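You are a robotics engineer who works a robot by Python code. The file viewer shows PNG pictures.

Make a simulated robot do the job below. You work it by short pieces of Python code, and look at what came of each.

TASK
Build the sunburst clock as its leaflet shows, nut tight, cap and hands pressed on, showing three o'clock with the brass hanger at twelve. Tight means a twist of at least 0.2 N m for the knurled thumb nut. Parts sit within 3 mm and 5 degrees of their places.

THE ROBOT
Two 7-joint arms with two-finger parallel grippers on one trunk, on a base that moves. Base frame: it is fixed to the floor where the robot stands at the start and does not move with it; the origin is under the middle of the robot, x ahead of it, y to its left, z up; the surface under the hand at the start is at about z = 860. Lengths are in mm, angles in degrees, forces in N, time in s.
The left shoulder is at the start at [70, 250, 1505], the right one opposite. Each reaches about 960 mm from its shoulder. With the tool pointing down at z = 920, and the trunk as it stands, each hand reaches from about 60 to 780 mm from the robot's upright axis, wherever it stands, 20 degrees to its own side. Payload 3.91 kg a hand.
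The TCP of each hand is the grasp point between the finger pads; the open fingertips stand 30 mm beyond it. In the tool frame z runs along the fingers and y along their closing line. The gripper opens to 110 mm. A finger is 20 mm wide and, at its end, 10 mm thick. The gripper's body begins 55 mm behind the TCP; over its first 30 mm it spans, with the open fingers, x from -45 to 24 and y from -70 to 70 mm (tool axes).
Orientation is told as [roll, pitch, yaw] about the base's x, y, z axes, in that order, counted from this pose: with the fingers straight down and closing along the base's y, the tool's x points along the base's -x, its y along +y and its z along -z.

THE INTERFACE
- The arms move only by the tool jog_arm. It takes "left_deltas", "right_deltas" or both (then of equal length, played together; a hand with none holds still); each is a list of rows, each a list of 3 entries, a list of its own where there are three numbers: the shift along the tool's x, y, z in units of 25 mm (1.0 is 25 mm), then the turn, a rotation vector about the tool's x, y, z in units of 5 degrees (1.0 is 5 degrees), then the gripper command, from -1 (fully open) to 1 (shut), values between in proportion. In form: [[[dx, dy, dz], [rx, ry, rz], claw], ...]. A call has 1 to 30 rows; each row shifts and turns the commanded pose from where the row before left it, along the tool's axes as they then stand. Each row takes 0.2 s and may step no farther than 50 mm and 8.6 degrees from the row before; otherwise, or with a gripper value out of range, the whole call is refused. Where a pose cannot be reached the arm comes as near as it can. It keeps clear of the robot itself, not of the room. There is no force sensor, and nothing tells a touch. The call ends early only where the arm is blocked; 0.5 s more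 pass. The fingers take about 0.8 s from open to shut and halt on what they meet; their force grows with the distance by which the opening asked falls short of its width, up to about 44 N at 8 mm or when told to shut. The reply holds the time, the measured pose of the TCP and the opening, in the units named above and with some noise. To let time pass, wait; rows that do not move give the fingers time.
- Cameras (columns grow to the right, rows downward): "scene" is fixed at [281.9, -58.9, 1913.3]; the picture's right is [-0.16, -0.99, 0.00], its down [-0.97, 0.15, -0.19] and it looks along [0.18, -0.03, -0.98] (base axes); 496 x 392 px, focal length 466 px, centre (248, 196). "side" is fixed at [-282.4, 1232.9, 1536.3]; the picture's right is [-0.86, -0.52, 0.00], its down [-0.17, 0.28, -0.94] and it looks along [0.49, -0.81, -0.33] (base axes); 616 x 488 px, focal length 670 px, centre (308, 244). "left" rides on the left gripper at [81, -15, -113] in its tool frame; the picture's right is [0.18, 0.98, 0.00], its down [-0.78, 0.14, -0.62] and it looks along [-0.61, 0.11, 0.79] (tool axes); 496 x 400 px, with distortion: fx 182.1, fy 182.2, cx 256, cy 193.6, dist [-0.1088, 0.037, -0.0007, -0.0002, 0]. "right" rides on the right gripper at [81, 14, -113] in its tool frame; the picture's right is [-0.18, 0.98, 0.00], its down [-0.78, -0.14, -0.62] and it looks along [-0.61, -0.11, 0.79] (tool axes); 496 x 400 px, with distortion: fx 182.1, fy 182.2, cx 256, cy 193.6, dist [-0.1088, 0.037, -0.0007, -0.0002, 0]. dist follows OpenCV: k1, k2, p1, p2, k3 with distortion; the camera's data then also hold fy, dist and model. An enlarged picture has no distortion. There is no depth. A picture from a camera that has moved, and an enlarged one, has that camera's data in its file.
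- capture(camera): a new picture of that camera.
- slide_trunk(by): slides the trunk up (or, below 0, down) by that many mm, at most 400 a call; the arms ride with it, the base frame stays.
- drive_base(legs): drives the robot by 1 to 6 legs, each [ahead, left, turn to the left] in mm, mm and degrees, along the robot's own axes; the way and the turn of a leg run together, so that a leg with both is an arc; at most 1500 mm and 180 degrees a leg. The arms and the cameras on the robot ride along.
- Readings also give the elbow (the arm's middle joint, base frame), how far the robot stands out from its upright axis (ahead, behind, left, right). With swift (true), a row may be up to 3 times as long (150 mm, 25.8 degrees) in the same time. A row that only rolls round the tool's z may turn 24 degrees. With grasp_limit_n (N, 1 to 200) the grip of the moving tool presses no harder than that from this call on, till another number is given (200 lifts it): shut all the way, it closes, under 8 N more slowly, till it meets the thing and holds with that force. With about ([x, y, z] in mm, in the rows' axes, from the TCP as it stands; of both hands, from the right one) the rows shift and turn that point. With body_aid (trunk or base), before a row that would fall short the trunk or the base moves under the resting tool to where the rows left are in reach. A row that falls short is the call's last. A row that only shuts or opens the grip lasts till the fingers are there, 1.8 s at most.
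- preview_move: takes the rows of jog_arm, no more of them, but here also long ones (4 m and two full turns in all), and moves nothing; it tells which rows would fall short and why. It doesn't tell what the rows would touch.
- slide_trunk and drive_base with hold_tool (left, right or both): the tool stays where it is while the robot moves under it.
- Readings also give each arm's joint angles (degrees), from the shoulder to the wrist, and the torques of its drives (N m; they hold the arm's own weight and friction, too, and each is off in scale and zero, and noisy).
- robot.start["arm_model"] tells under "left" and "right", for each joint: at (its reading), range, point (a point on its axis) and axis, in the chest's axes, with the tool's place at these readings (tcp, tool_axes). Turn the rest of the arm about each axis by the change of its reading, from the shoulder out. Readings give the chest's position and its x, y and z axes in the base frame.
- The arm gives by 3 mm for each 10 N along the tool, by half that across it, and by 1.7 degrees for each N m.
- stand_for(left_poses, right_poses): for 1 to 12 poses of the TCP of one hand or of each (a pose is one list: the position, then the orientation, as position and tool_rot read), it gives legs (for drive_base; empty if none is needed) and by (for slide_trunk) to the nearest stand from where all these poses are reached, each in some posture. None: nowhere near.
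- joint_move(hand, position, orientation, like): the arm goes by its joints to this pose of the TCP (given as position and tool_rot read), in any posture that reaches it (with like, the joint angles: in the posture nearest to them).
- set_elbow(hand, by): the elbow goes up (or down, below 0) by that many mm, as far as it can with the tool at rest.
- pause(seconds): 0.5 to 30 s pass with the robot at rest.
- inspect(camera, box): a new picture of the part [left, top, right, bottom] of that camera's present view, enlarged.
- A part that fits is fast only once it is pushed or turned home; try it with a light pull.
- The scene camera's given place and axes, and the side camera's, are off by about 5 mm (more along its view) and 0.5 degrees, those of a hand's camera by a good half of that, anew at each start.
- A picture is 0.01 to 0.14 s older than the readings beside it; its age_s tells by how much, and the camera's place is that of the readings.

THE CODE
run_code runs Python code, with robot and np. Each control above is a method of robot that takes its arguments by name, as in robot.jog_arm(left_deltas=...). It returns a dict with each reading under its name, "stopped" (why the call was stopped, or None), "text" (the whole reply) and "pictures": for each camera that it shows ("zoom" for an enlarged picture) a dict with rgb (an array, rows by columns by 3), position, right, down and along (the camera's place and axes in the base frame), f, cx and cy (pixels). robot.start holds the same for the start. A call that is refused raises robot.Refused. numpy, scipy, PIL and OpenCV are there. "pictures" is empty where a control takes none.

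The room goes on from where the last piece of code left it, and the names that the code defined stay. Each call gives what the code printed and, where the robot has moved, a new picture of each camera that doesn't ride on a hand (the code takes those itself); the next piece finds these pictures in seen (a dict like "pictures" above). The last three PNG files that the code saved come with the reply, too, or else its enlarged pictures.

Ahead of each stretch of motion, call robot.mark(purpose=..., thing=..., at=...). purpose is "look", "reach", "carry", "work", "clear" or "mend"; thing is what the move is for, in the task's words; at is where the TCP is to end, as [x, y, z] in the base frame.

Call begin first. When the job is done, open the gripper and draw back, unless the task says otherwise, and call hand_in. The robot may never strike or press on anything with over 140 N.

Request:
begin()

```text
The code runs in /workdir/runs/start0.
time: 0.0
left_position: [624.1, 165.9, 1102.5]
left_tool_rot: [0.0, 0.1, 0.0]
left_opening: 109.7
left_joint angles: [50.5, 28.6, -60.9, 85.3, 55.4, -93.5, 46.6]
left_joint torques: [18.96, 2.66, 5.9, 4.04, -0.02, -0.06, 0.09]
left_elbow: [353.9, 425.6, 1283.9]
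right_position: [481.5, -368.9, 1116.8]
right_tool_rot: [0.1, 0.1, 0.1]
right_opening: 109.9
right_joint angles: [10.1, 36.6, -9.6, 111.5, 40.6, -111.0, 21.6]
right_joint torques: [8.21, 8.46, 6.57, 3.95, 0.09, 0.03, 0.07]
right_elbow: [144.8, -487.9, 1187.6]
trunk travel left (down, up): [-940.0, 0.0]
robot x, y, heading: [0.3, 0.3, 0.3]
stands out: [679.0, 290.0, 512.0, 569.0]
chest position: [4.3, -0.5, 1504.6]
chest axes: [[1.0, 0.0, -0.0034], [0.0, 1.0, 0.0005], [0.0034, -0.0005, 1.0]]
at 0 s; pictures: scene, side
```

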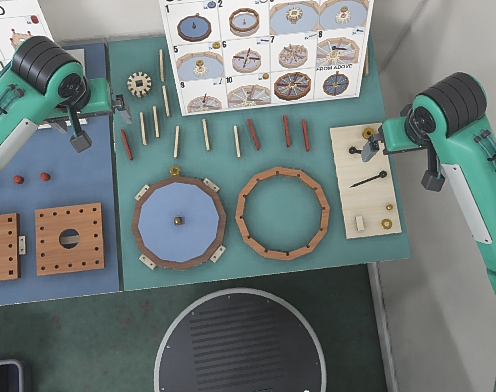

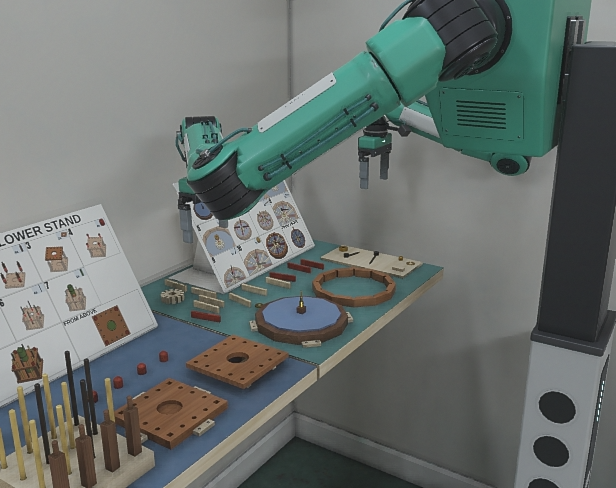

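```python
from PIL import Image
import os
print(robot.start.keys())
r=robot.inspect(camera="scene", box=[160,0,380,120])
print(r.keys(), r['text'])
z=r['pictures']['zoom']
print({k:(v if k!='rgb' else v.shape) for k,v in z.items()})
r=robot.inspect(camera="scene", box=[110,30,270,170])
r=robot.inspect(camera="scene", box=[310,110,420,250])
```

```text
dict_keys(['stopped', 'text', 'time', 'left_position', 'left_tool_rot', 'left_opening', 'left_joint angles', 'left_joint torques', 'left_elbow', 'right_position', 'right_tool_rot', 'right_opening', 'right_joint angles', 'right_joint torques', 'right_elbow', 'trunk travel left (down, up)', 'robot x, y, heading', 'stands out', 'chest position', 'chest axes', 'pictures', 'arm_model'])
dict_keys(['stopped', 'text', '2.25 times; it has an f, cx and cy of its own', 'pictures']) 2.25 times; it has an f, cx and cy of its own
{'position': array([ 281.9,  -58.9, 1913.3]), 'right': array([-0.1552, -0.9879,  0.    ]), 'down': array([-0.9707,  0.1525, -0.1859]), 'along': array([ 0.1836, -0.0288, -0.9826]), 'f': 1050.3, 'cx': 198.4, 'cy': 441.9, 'age_s': 0.078, 'rgb': (392, 496, 3)}
at 0 s; pictures: 002_zoom.png, 003_zoom.png, 004_zoom.png
```

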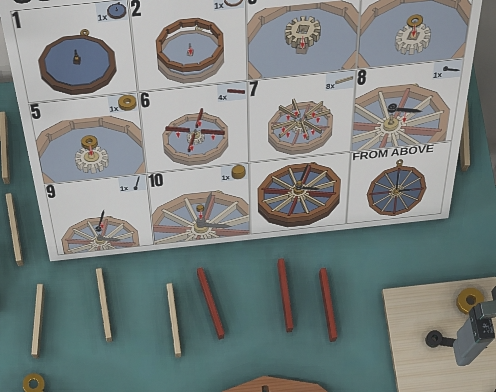

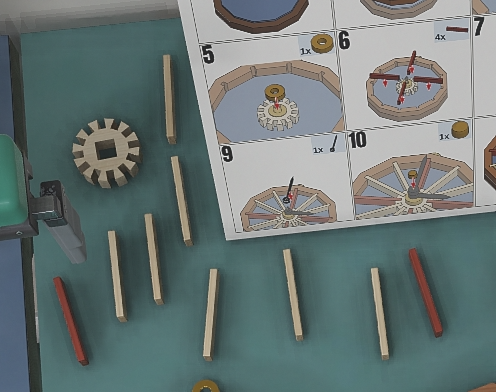

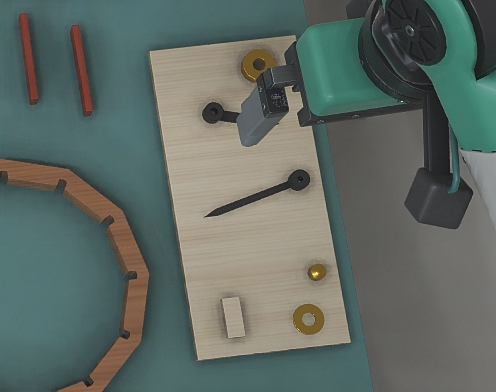

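```python
def zoom(cam, box, name=None, scale=2):
    r=robot.inspect(camera=cam, box=box)
    z=r['pictures']['zoom']
    if name:
        im=Image.fromarray(z['rgb']); im=im.resize((im.width*scale,im.height*scale),Image.LANCZOS); im.save(name)
    return z
a=zoom("scene",[162,0,272,60],'a.png')
b=zoom("scene",[265,0,375,60],'b.png')
c=zoom("scene",[170,40,275,120],'c.png')
```

```text
at 0 s; pictures: a.png, b.png, c.png
```

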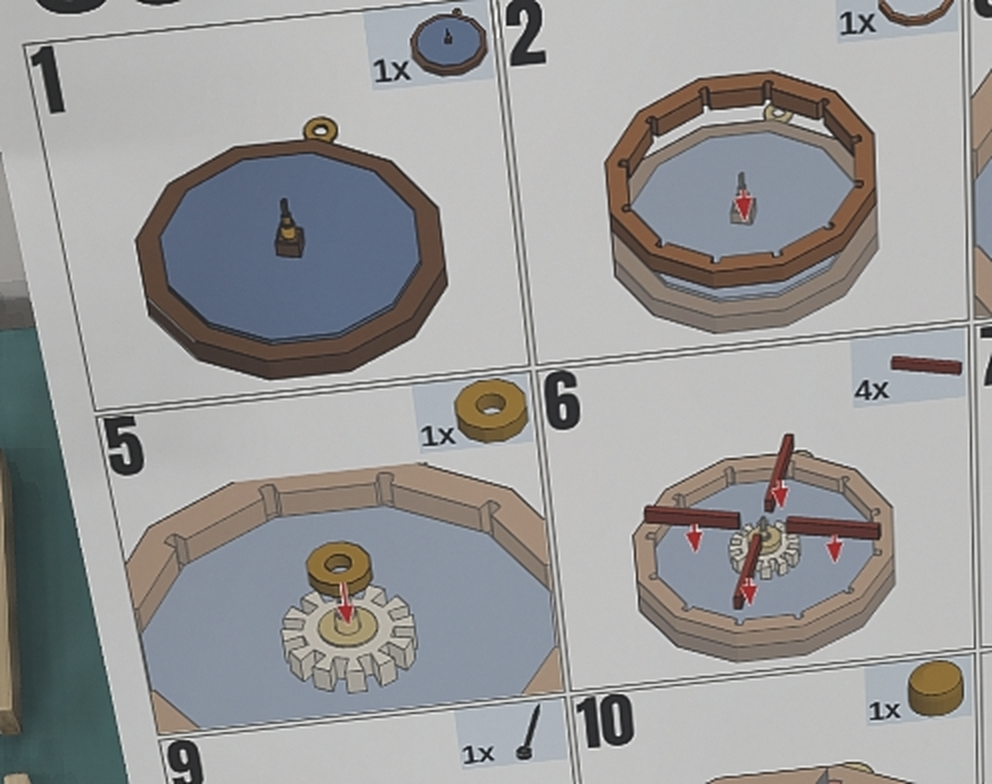

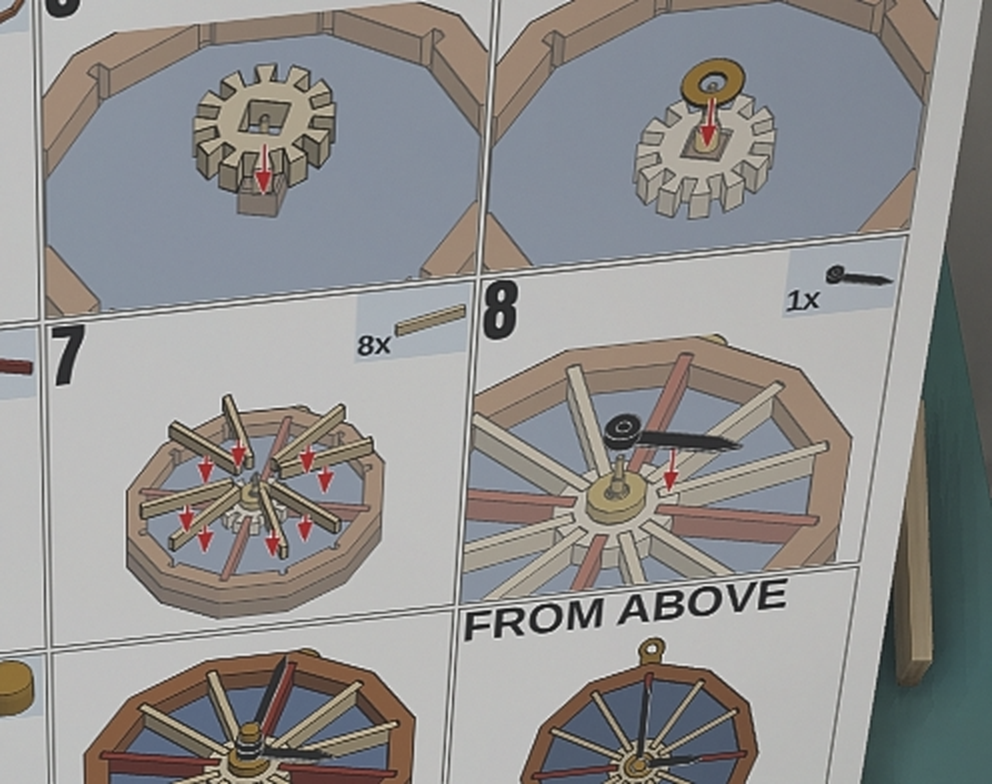

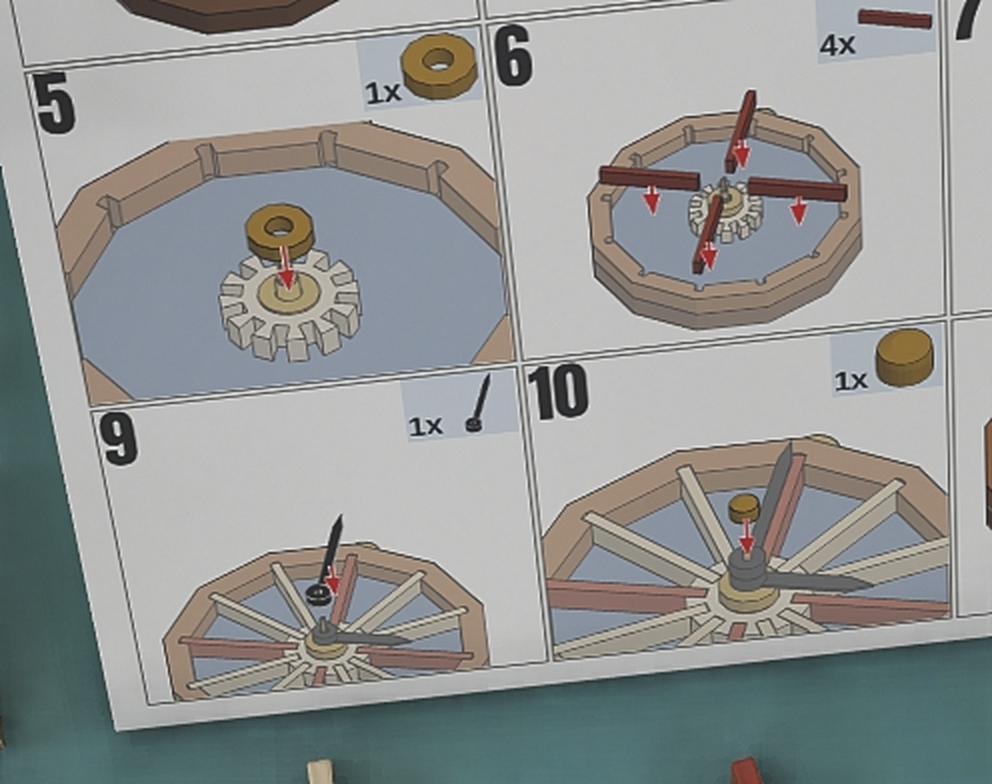

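```python
a=zoom("scene",[265,30,375,110],'a.png')
b=zoom("side",[170,170,320,300],'b.png')
c=zoom("side",[240,230,450,360],'c.png')
```

```text
at 0 s; pictures: a.png, b.png, c.png
```

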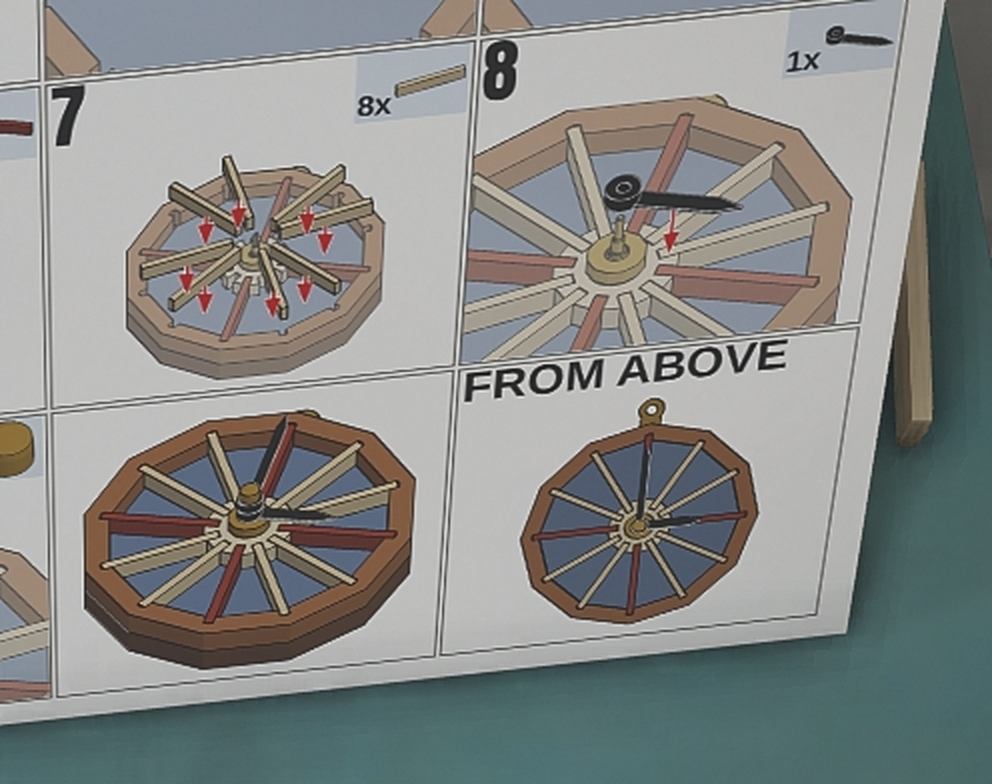

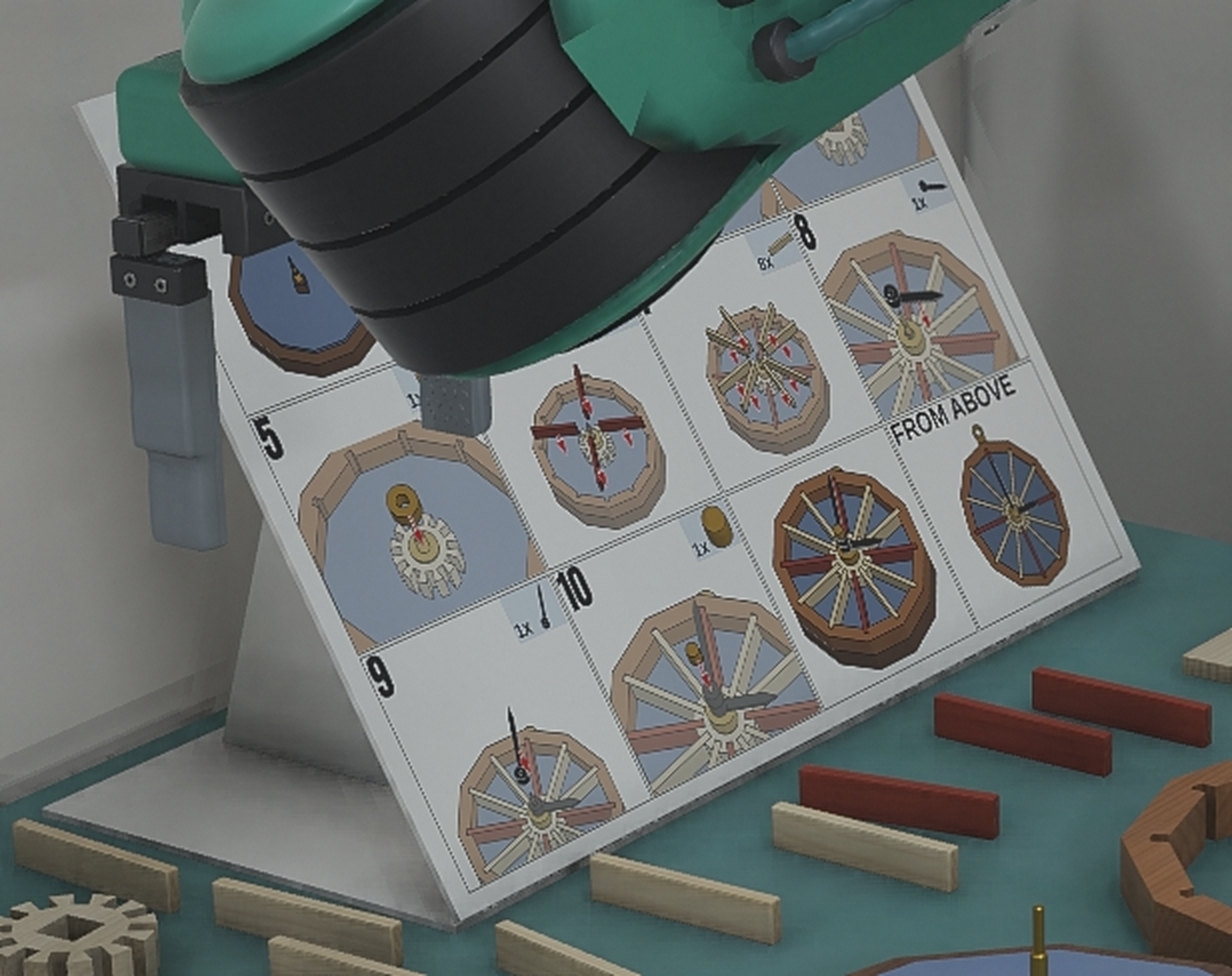

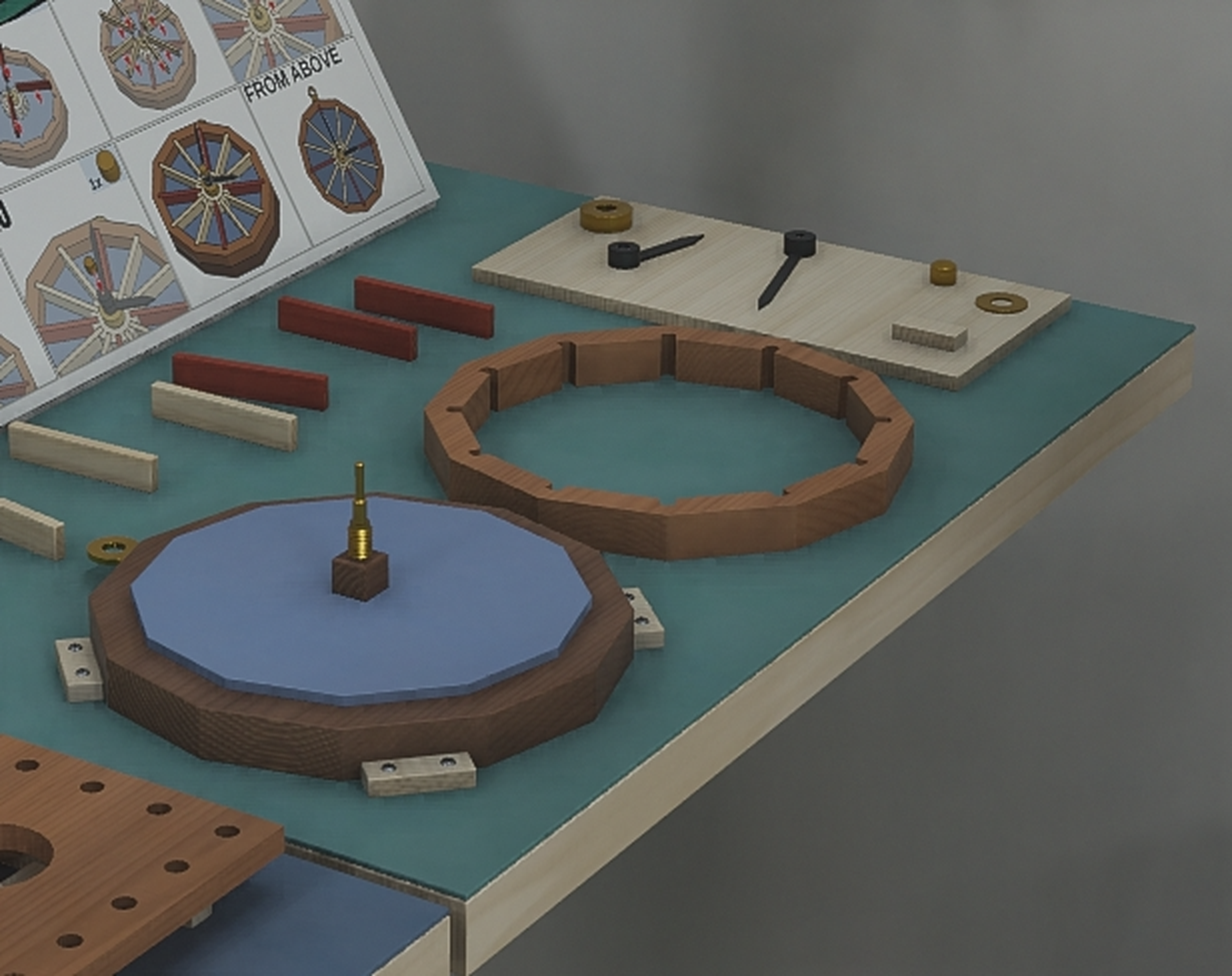

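```python
a=zoom("scene",[120,160,240,280],'a.png')
b=zoom("scene",[225,155,345,275],'b.png')
c=zoom("scene",[335,15,395,95],'c.png')
```

```text
at 0 s; pictures: a.png, b.png, c.png
```

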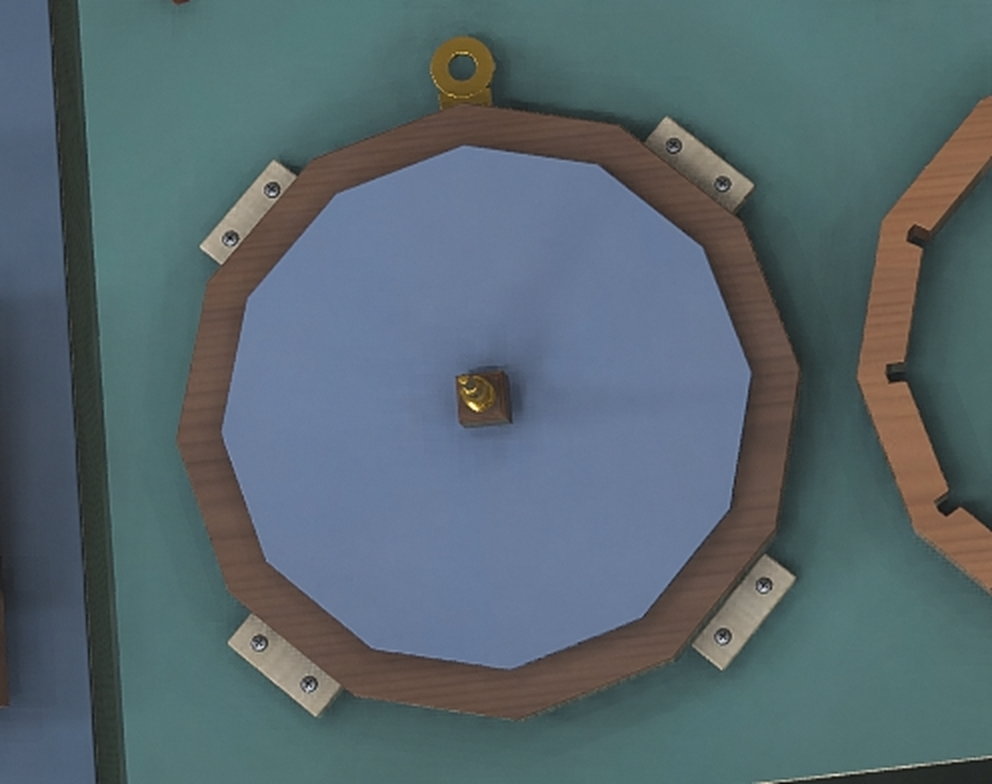

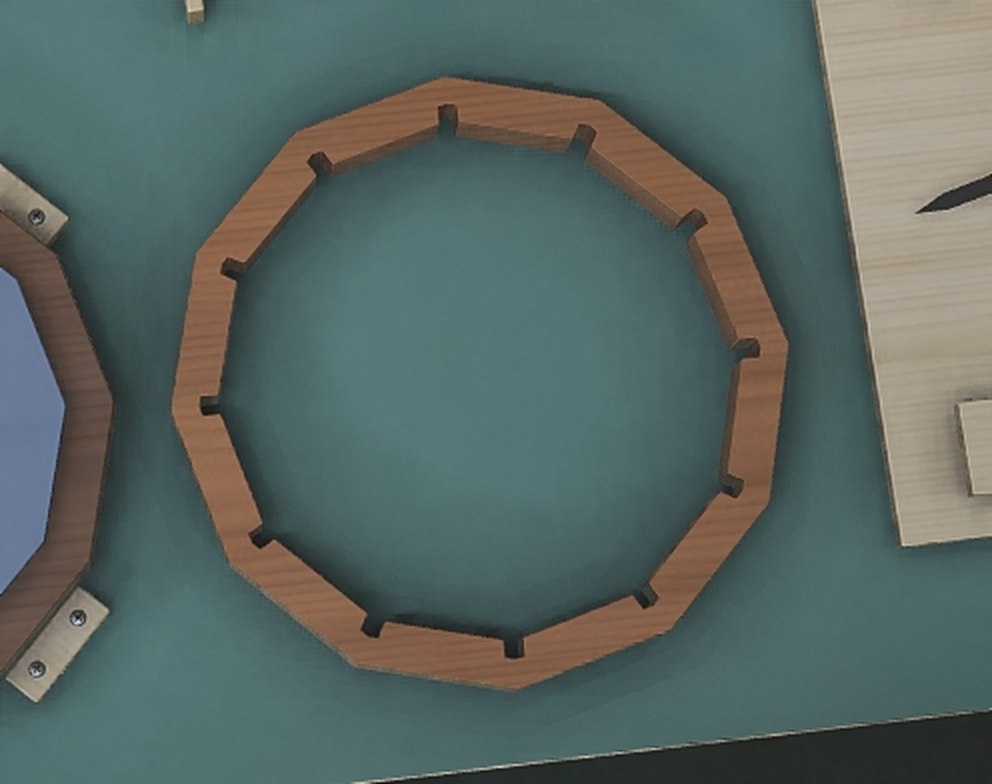

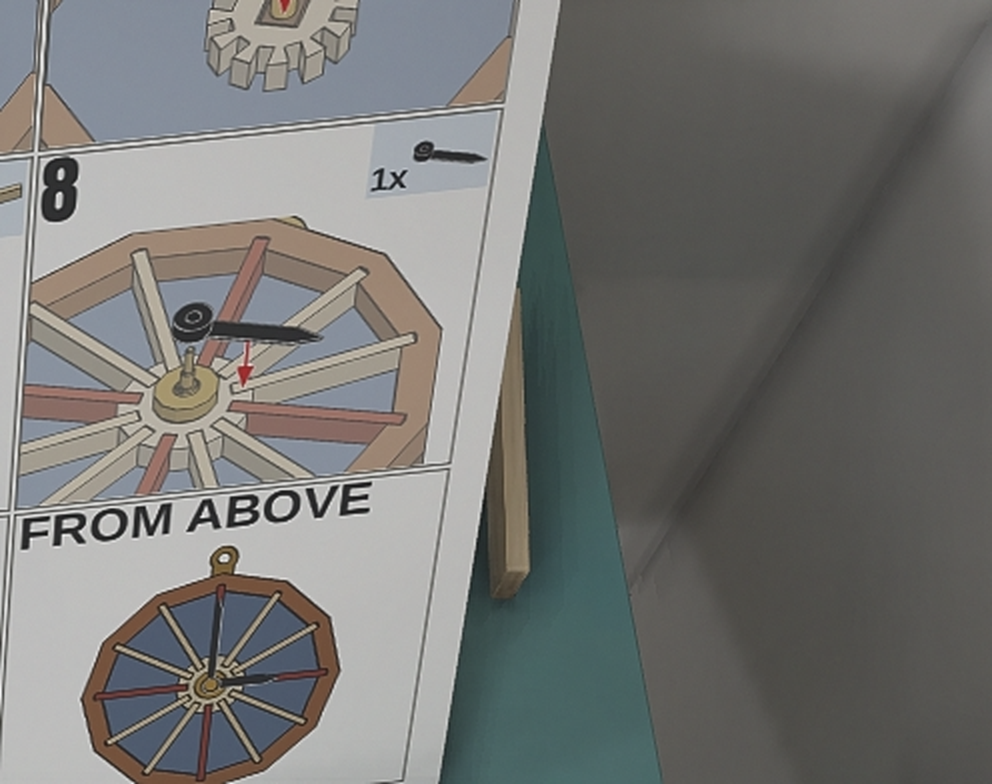

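```python
for c in ['left','right']:
    r=robot.capture(camera=c)
    p=r['pictures'][c]
    print({k:(v if k!='rgb' else v.shape) for k,v in p.items()})
    im=Image.fromarray(p['rgb']); im.resize((992,800),Image.LANCZOS).save(c+'.png')
print(robot.start['arm_model'])
c=zoom("side",[270,280,340,335],'c.png')
```

```text
{'position': array([ 542.9,  153.2, 1214.6]), 'right': array([-1.775e-01,  9.841e-01,  8.000e-04]), 'down': array([0.7766, 0.1396, 0.6143]), 'along': array([ 0.6045,  0.1096, -0.789 ]), 'f': 182.1, 'cx': 256.0, 'cy': 193.6, 'fy': 182.2, 'dist': array([-0.1088,  0.037 , -0.0007, -0.0002,  0.    ]), 'model': 'radial', 'age_s': 0.043, 'rgb': (400, 496, 3)}
{'position': array([ 401.1, -354.6, 1229.6]), 'right': array([1.789e-01, 9.838e-01, 5.000e-04]), 'down': array([ 0.7762, -0.1415,  0.6143]), 'along': array([ 0.6045, -0.1095, -0.789 ]), 'f': 182.1, 'cx': 256.0, 'cy': 193.6, 'fy': 182.2, 'dist': array([-0.1088,  0.037 , -0.0007, -0.0002,  0.    ]), 'model': 'radial', 'age_s': 0.022, 'rgb': (400, 496, 3)}
{'left': {'at': [50.48, 28.58, -60.93, 85.28, 55.35, -93.49, 46.62], 'range': [[-66.0, 170.0], [-23.0, 147.0], [-147.0, 147.0], [2.0, 144.0], [-164.0, 164.0], [-115.0, 115.0], [-172.0, 172.0]], 'point': [[64.8, 175.2, 0.5], [64.8, 250.8, 0.4], [146.3, 308.2, -66.4], [349.2, 426.7, -220.0], [442.8, 351.6, -223.6], [615.2, 169.1, -207.3], [615.5, 169.1, -262.3]], 'axis': [[0.0, -1.0, 0.0005], [0.6337, 0.0004, 0.7736], [-0.6793, -0.4782, 0.5567], [-0.3741, -0.4271, -0.8232], [-0.6852, 0.7255, -0.065], [-0.7268, -0.6868, -0.004], [-0.0058, 0.0003, 1.0]], 'slides': [False, False, False, False, False, False, False], 'tcp': [616.3, 169.0, -397.3], 'tool_axes': [[-1.0, 0.0001, -0.0058], [0.0001, 1.0, -0.0003], [0.0058, -0.0003, -1.0]]}, 'right': {'at': [10.12, 36.59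, -9.58, 111.52, 40.63, -111.0, 21.58], 'range': [[-66.0, 170.0], [-23.0, 147.0], [-147.0, 147.0], [2.0, 144.0], [-164.0, 164.0], [-115.0, 115.0], [-172.0, 172.0]], 'point': [[64.8, -173.6, 0.7], [64.8, -249.2, 0.7], [82.1, -320.8, -94.1], [142.1, -485.1, -313.6], [254.6, -454.6, -284.7], [472.5, -368.3, -193.4], [472.8, -368.3, -248.4]], 'axis': [[0.0, -1.0, 0.0005], [-0.9838, -0.0001, -0.1791], [0.1438, -0.5965, -0.7896], [0.0585, -0.7914, 0.6085], [0.8663, 0.3432, 0.363], [0.3675, -0.93, 0.0024], [0.0055, -0.0004, -1.0]], 'slides': [False, False, False, False, False, False, False], 'tcp': [473.6, -368.3, -383.4], 'tool_axes': [[-1.0, 0.0003, -0.0055], [0.0003, 1.0, -0.0004], [0.0055, -0.0004, -1.0]]}}
at 0 s; pictures: left.png, right.png, c.png
```

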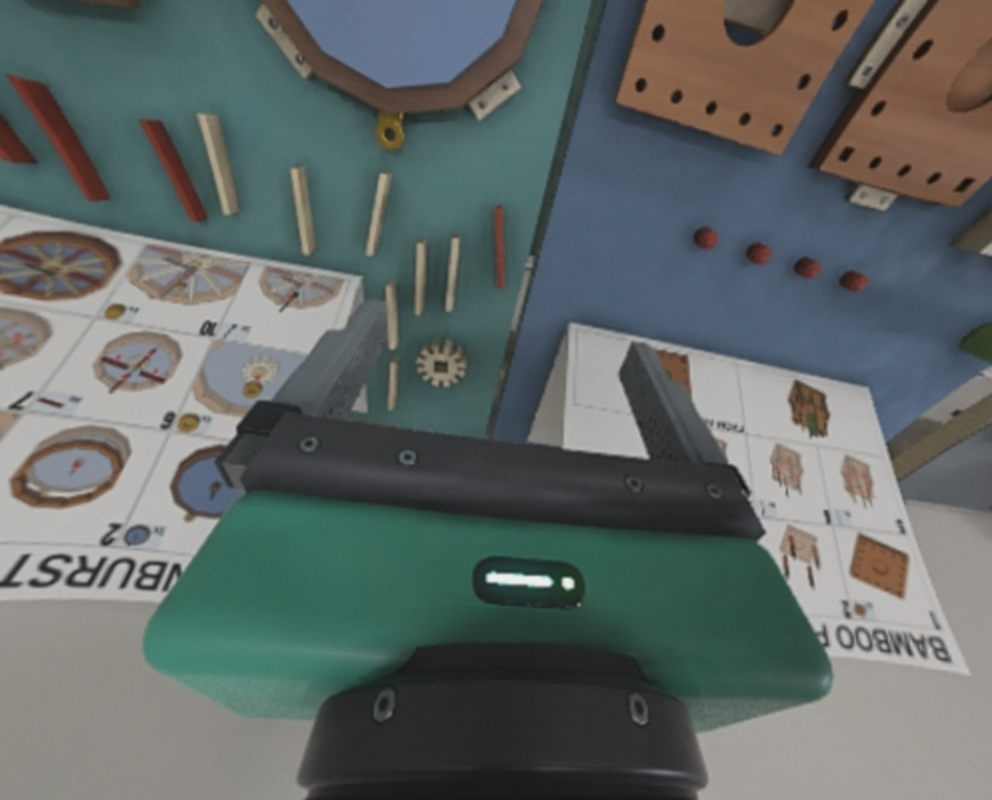

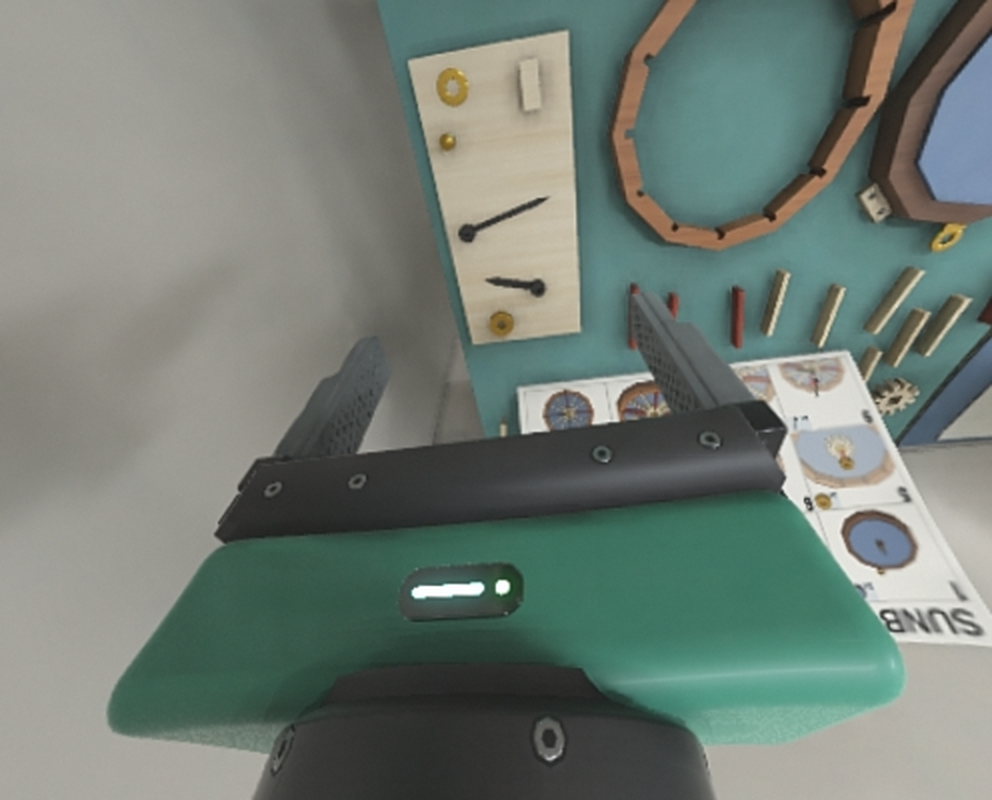

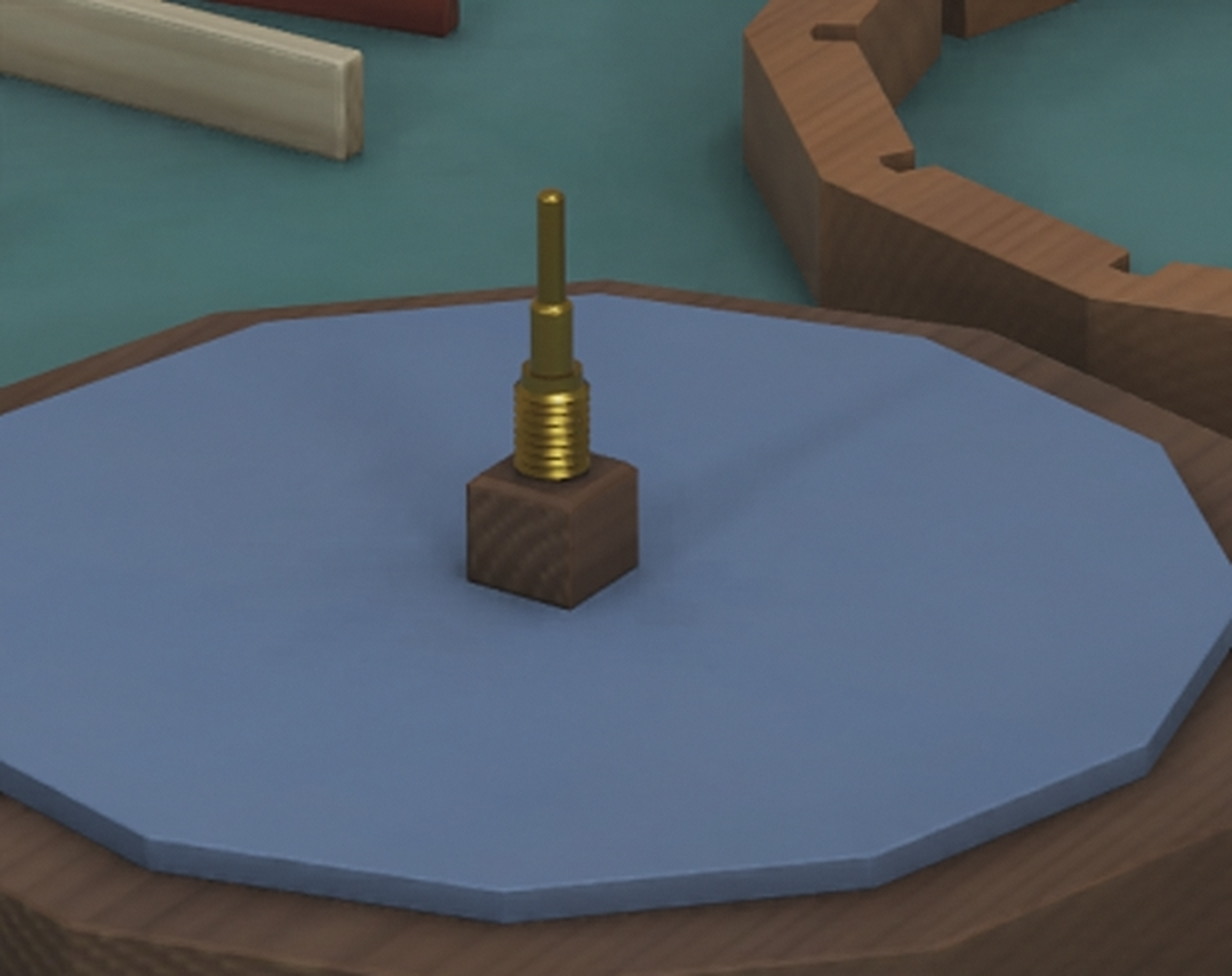

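```python
import cv2, pickle, time
from scipy.spatial.transform import Rotation as Rot
from scipy.optimize import least_squares
np.set_printoptions(precision=2,suppress=True,linewidth=160)
def axes(p): return np.array([p['right'],p['down'],p['along']],float)
def proj(p,P):
    P=np.atleast_2d(np.array(P,float)); q=(P-p['position'])@axes(p).T
    return np.c_[p['f']*q[:,0]/q[:,2]+p['cx'], p.get('fy',p['f'])*q[:,1]/q[:,2]+p['cy']]
def ray(p,u,v):
    d=np.array([(u-p['cx'])/p['f'],(v-p['cy'])/p.get('fy',p['f']),1.0])@axes(p)
    return np.array(p['position'],float), d/np.linalg.norm(d)
def hit(p,u,v,z):
    o,d=ray(p,u,v); return o+d*(z-o[2])/d[2]
def tri(obs):
    A=np.zeros((3,3));b=np.zeros(3);rs=[]
    for p,u,v in obs:
        o,d=ray(p,u,v);M=np.eye(3)-np.outer(d,d);A+=M;b+=M@o;rs.append((o,M))
    X=np.linalg.solve(A,b)
    return X,[round(float(np.linalg.norm(M@(X-o))),2) for o,M in rs]
for cam,box in [('left',[150,0,250,80]),('right',[190,10,300,100])]:
    z=zoom(cam,box,cam+'.png')
    print({k:(v if k!='rgb' else v.shape) for k,v in z.items()})
z=zoom('side',[270,280,340,335]);print({k:(v if k!='rgb' else v.shape) for k,v in z.items()})
z=zoom('scene',[100,100,162,149]);print({k:(v if k!='rgb' else v.shape) for k,v in z.items()})
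```

```text
{'position': array([ 542.9,  153.2, 1214.6]), 'right': array([-0.18,  0.98,  0.  ]), 'down': array([0.78, 0.14, 0.61]), 'along': array([ 0.6 ,  0.11, -0.79]), 'f': 782.5, 'cx': 507.7, 'cy': 901.0, 'age_s': 0.043, 'rgb': (394, 496, 3)}
{'position': array([ 401.1, -354.6, 1229.6]), 'right': array([0.18, 0.98, 0.  ]), 'down': array([ 0.78, -0.14,  0.61]), 'along': array([ 0.6 , -0.11, -0.79]), 'f': 699.4, 'cx': 293.7, 'cy': 763.4, 'age_s': 0.022, 'rgb': (394, 496, 3)}
{'position': array([-282.4, 1232.9, 1536.3]), 'right': array([-0.86, -0.52,  0.  ]), 'down': array([-0.17,  0.28, -0.94]), 'along': array([ 0.49, -0.81, -0.33]), 'f': 5899.4, 'cx': 334.4, 'cy': -314.8, 'age_s': 0.045, 'rgb': (488, 616, 3)}
{'position': array([ 281.9,  -58.9, 1913.3]), 'right': array([-0.16, -0.99,  0.  ]), 'down': array([-0.97,  0.15, -0.19]), 'along': array([ 0.18, -0.03, -0.98]), 'f': 3726.9, 'cx': 1184.0, 'cy': 768.0, 'age_s': 0.078, 'rgb': (392, 496, 3)}
at 0 s; pictures: left.png, right.png
```

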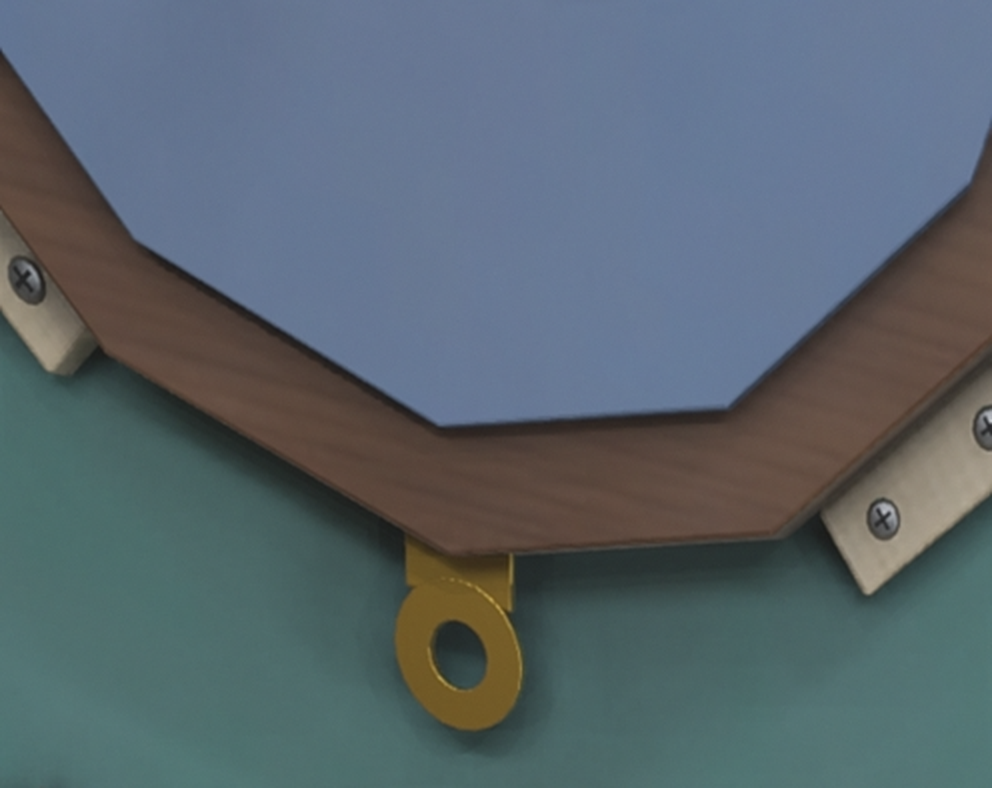

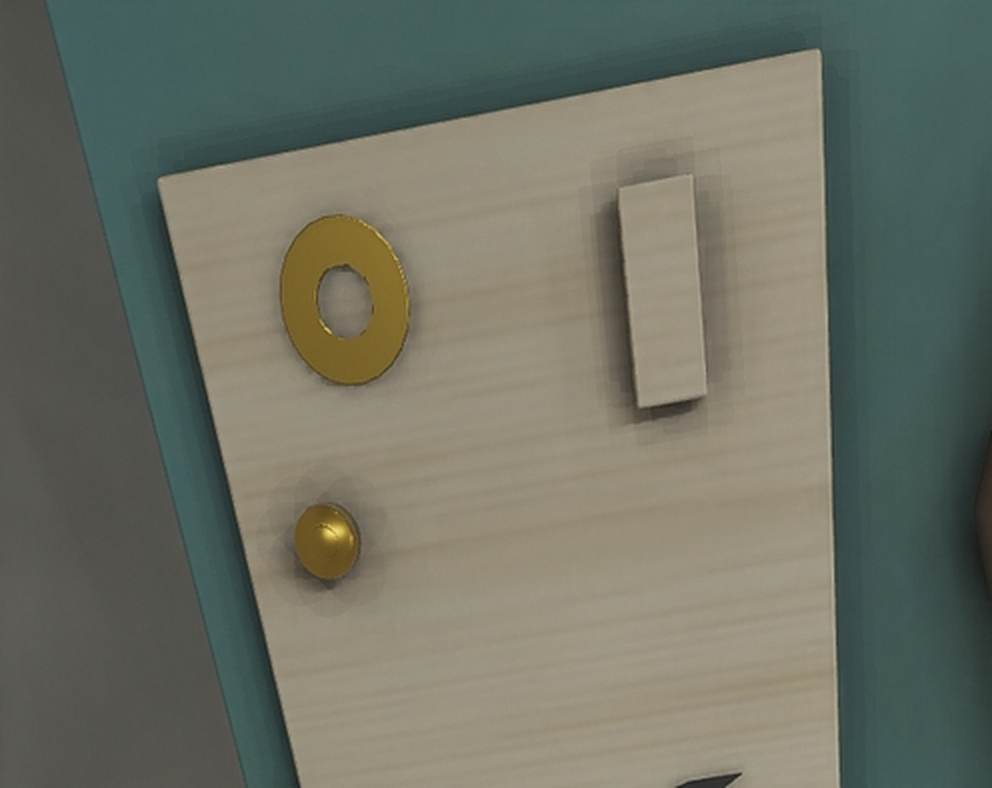

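```python
SZ={'scene':(496,392),'side':(616,488),'left':(496,400),'right':(496,400)}
def mosaic(cam, box, k=5):
    # box in raw px of the camera; returns one undistorted picture at k times
    W,H=SZ[cam]; tw,th=W/k*0.96,H/k*0.96
    nx=int(np.ceil((box[2]-box[0])/(tw*0.85))); ny=int(np.ceil((box[3]-box[1])/(th*0.85)))
    xs=np.linspace(box[0],box[2]-tw,nx) if nx>1 else [(box[0]+box[2]-tw)/2]
    ys=np.linspace(box[1],box[3]-th,ny) if ny>1 else [(box[1]+box[3]-th)/2]
    T=[]
    for y in ys:
        for x in xs:
            x=min(max(x,0),W-tw); y=min(max(y,0),H-th)
            T.append(robot.inspect(camera=cam,box=[int(x),int(y),int(x+tw),int(y+th)])['pictures']['zoom'])
    f={'scene':466,'side':670}.get(cam,182.1)*k
    lo=np.min([[-t['cx']/t['f'],-t['cy']/t['f']] for t in T],0); hi=np.max([[(t['rgb'].shape[1]-t['cx'])/t['f'],(t['rgb'].shape[0]-t['cy'])/t['f']] for t in T],0)
    w,h=((hi-lo)*f).astype(int); cx,cy=-lo*f
    acc=np.zeros((h,w,3),np.float32); ws=np.zeros((h,w),np.float32)
    for t in T:
        s=f/t['f']; M=np.array([[s,0,cx-s*t['cx']+0.5*s-0.5],[0,s,cy-s*t['cy']+0.5*s-0.5]])
        hh,ww=t['rgb'].shape[:2]
        wt=np.outer(np.minimum(np.arange(hh),np.arange(hh)[::-1]).clip(0,40),np.minimum(np.arange(ww),np.arange(ww)[::-1]).clip(0,40)).astype(np.float32)
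        wt=cv2.warpAffine(wt,M,(w,h)); acc+=cv2.warpAffine(t['rgb'].astype(np.float32),M,(w,h),flags=cv2.INTER_CUBIC,borderMode=cv2.BORDER_REPLICATE)*wt[...,None]; ws+=wt
    p=dict(rgb=(acc/np.maximum(ws,1e-3)[...,None]).clip(0,255).astype(np.uint8),f=f,cx=cx,cy=cy,cam=cam)
    for kx in ['position','right','down','along']: p[kx]=np.mean([t[kx] for t in T],0)
    return p
t0=time.time()
M0={}
M0['scene']=mosaic('scene',[100,30,420,285],5)
M0['side']=mosaic('side',[140,230,450,370],5)
print(time.time()-t0)
Image.fromarray(M0['scene']['rgb']).save('a.png');Image.fromarray(M0['side']['rgb']).save('b.png')
print({c:(M0[c]['rgb'].shape,M0[c]['cx'],M0[c]['cy']) for c in M0})
```

```text
22.33280920982361
{'scene': ((1277, 1603, 3), np.float64(743.1486953264805), np.float64(832.3917739925217)), 'side': ((703, 1550, 3), np.float64(841.181794672873), np.float64(73.17445680364244))}
at 0 s; pictures: a.png, b.png
```

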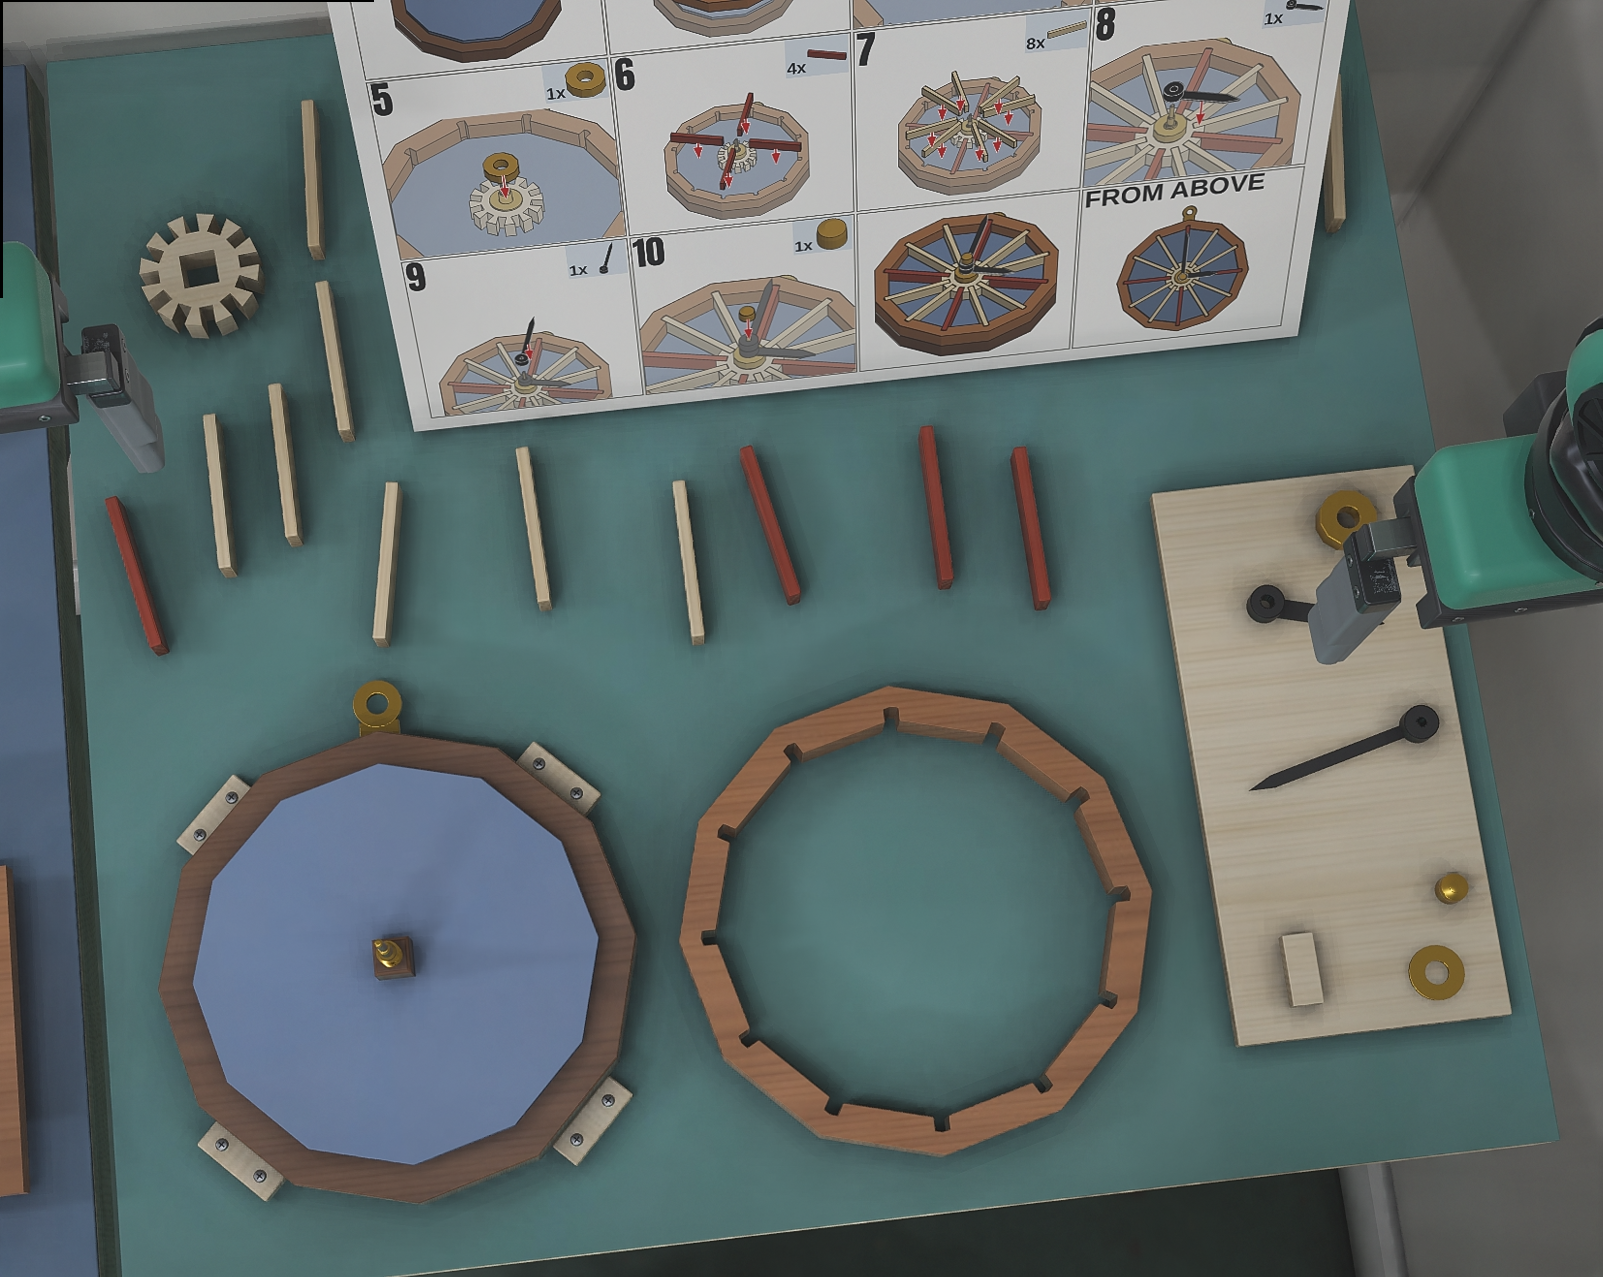

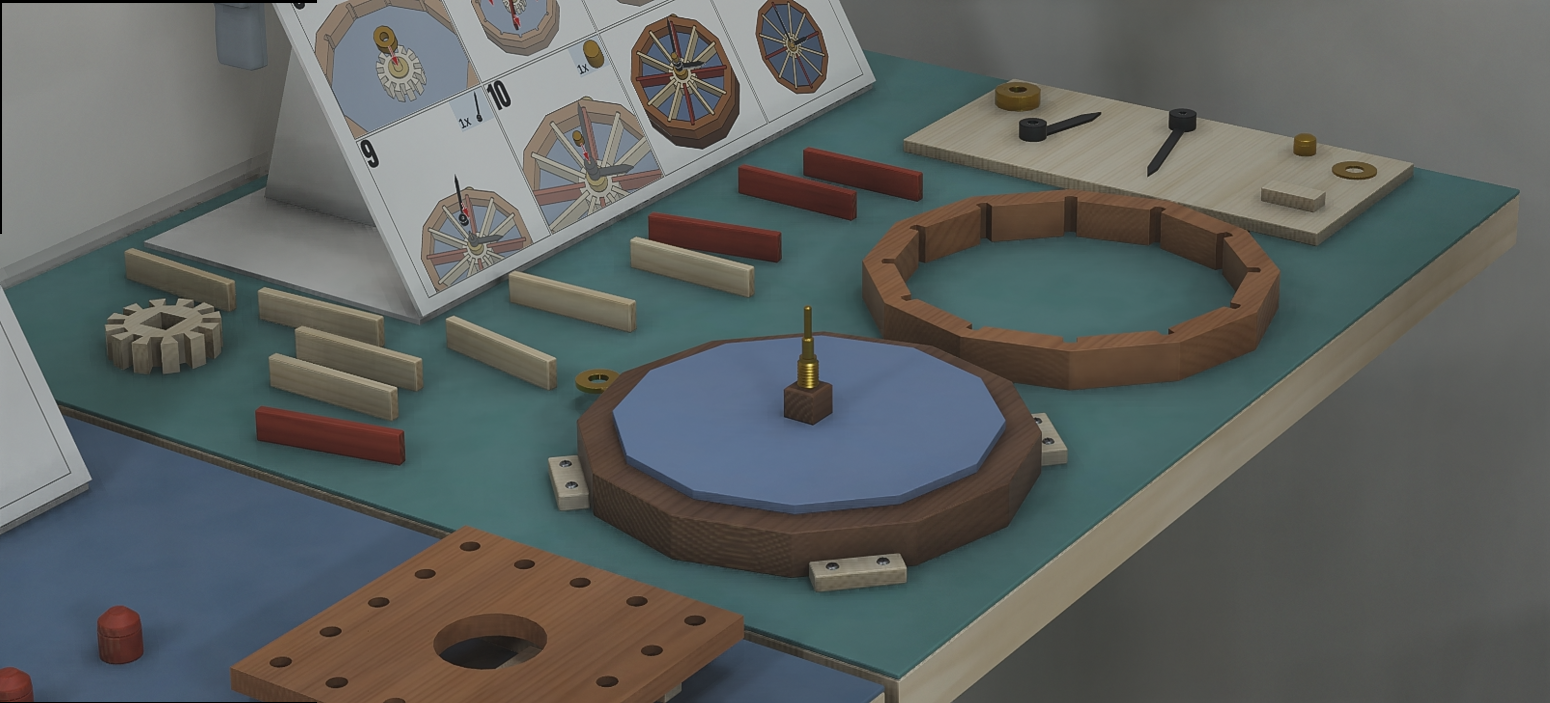

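```python
M0['left']=mosaic('left',[20,0,290,215],4)
M0['right']=mosaic('right',[190,0,496,225],4)
Image.fromarray(M0['left']['rgb']).save('a.png');Image.fromarray(M0['right']['rgb']).save('b.png')
print({c:(M0[c]['rgb'].shape,M0[c]['cx'],M0[c]['cy'],M0[c]['position']) for c in M0})
r=robot.capture(camera='left'); print(r['text'], r.keys())
```

```text
{'scene': ((1277, 1603, 3), np.float64(743.1486953264805), np.float64(832.3917739925217), array([ 281.9,  -58.9, 1913.3])), 'side': ((703, 1550, 3), np.float64(841.181794672873), np.float64(73.17445680364244), array([-282.4, 1232.9, 1536.3])), 'left': ((933, 1177, 3), np.float64(1015.8814511410181), np.float64(838.7166945161781), array([ 542.9,  153.2, 1214.6])), 'right': ((979, 1334, 3), np.float64(302.6036839701628), np.float64(838.7300350129395), array([ 401.1, -354.6, 1229.6]))}
taken dict_keys(['stopped', 'text', 'taken', 'pictures'])
at 0 s; pictures: a.png, b.png
```

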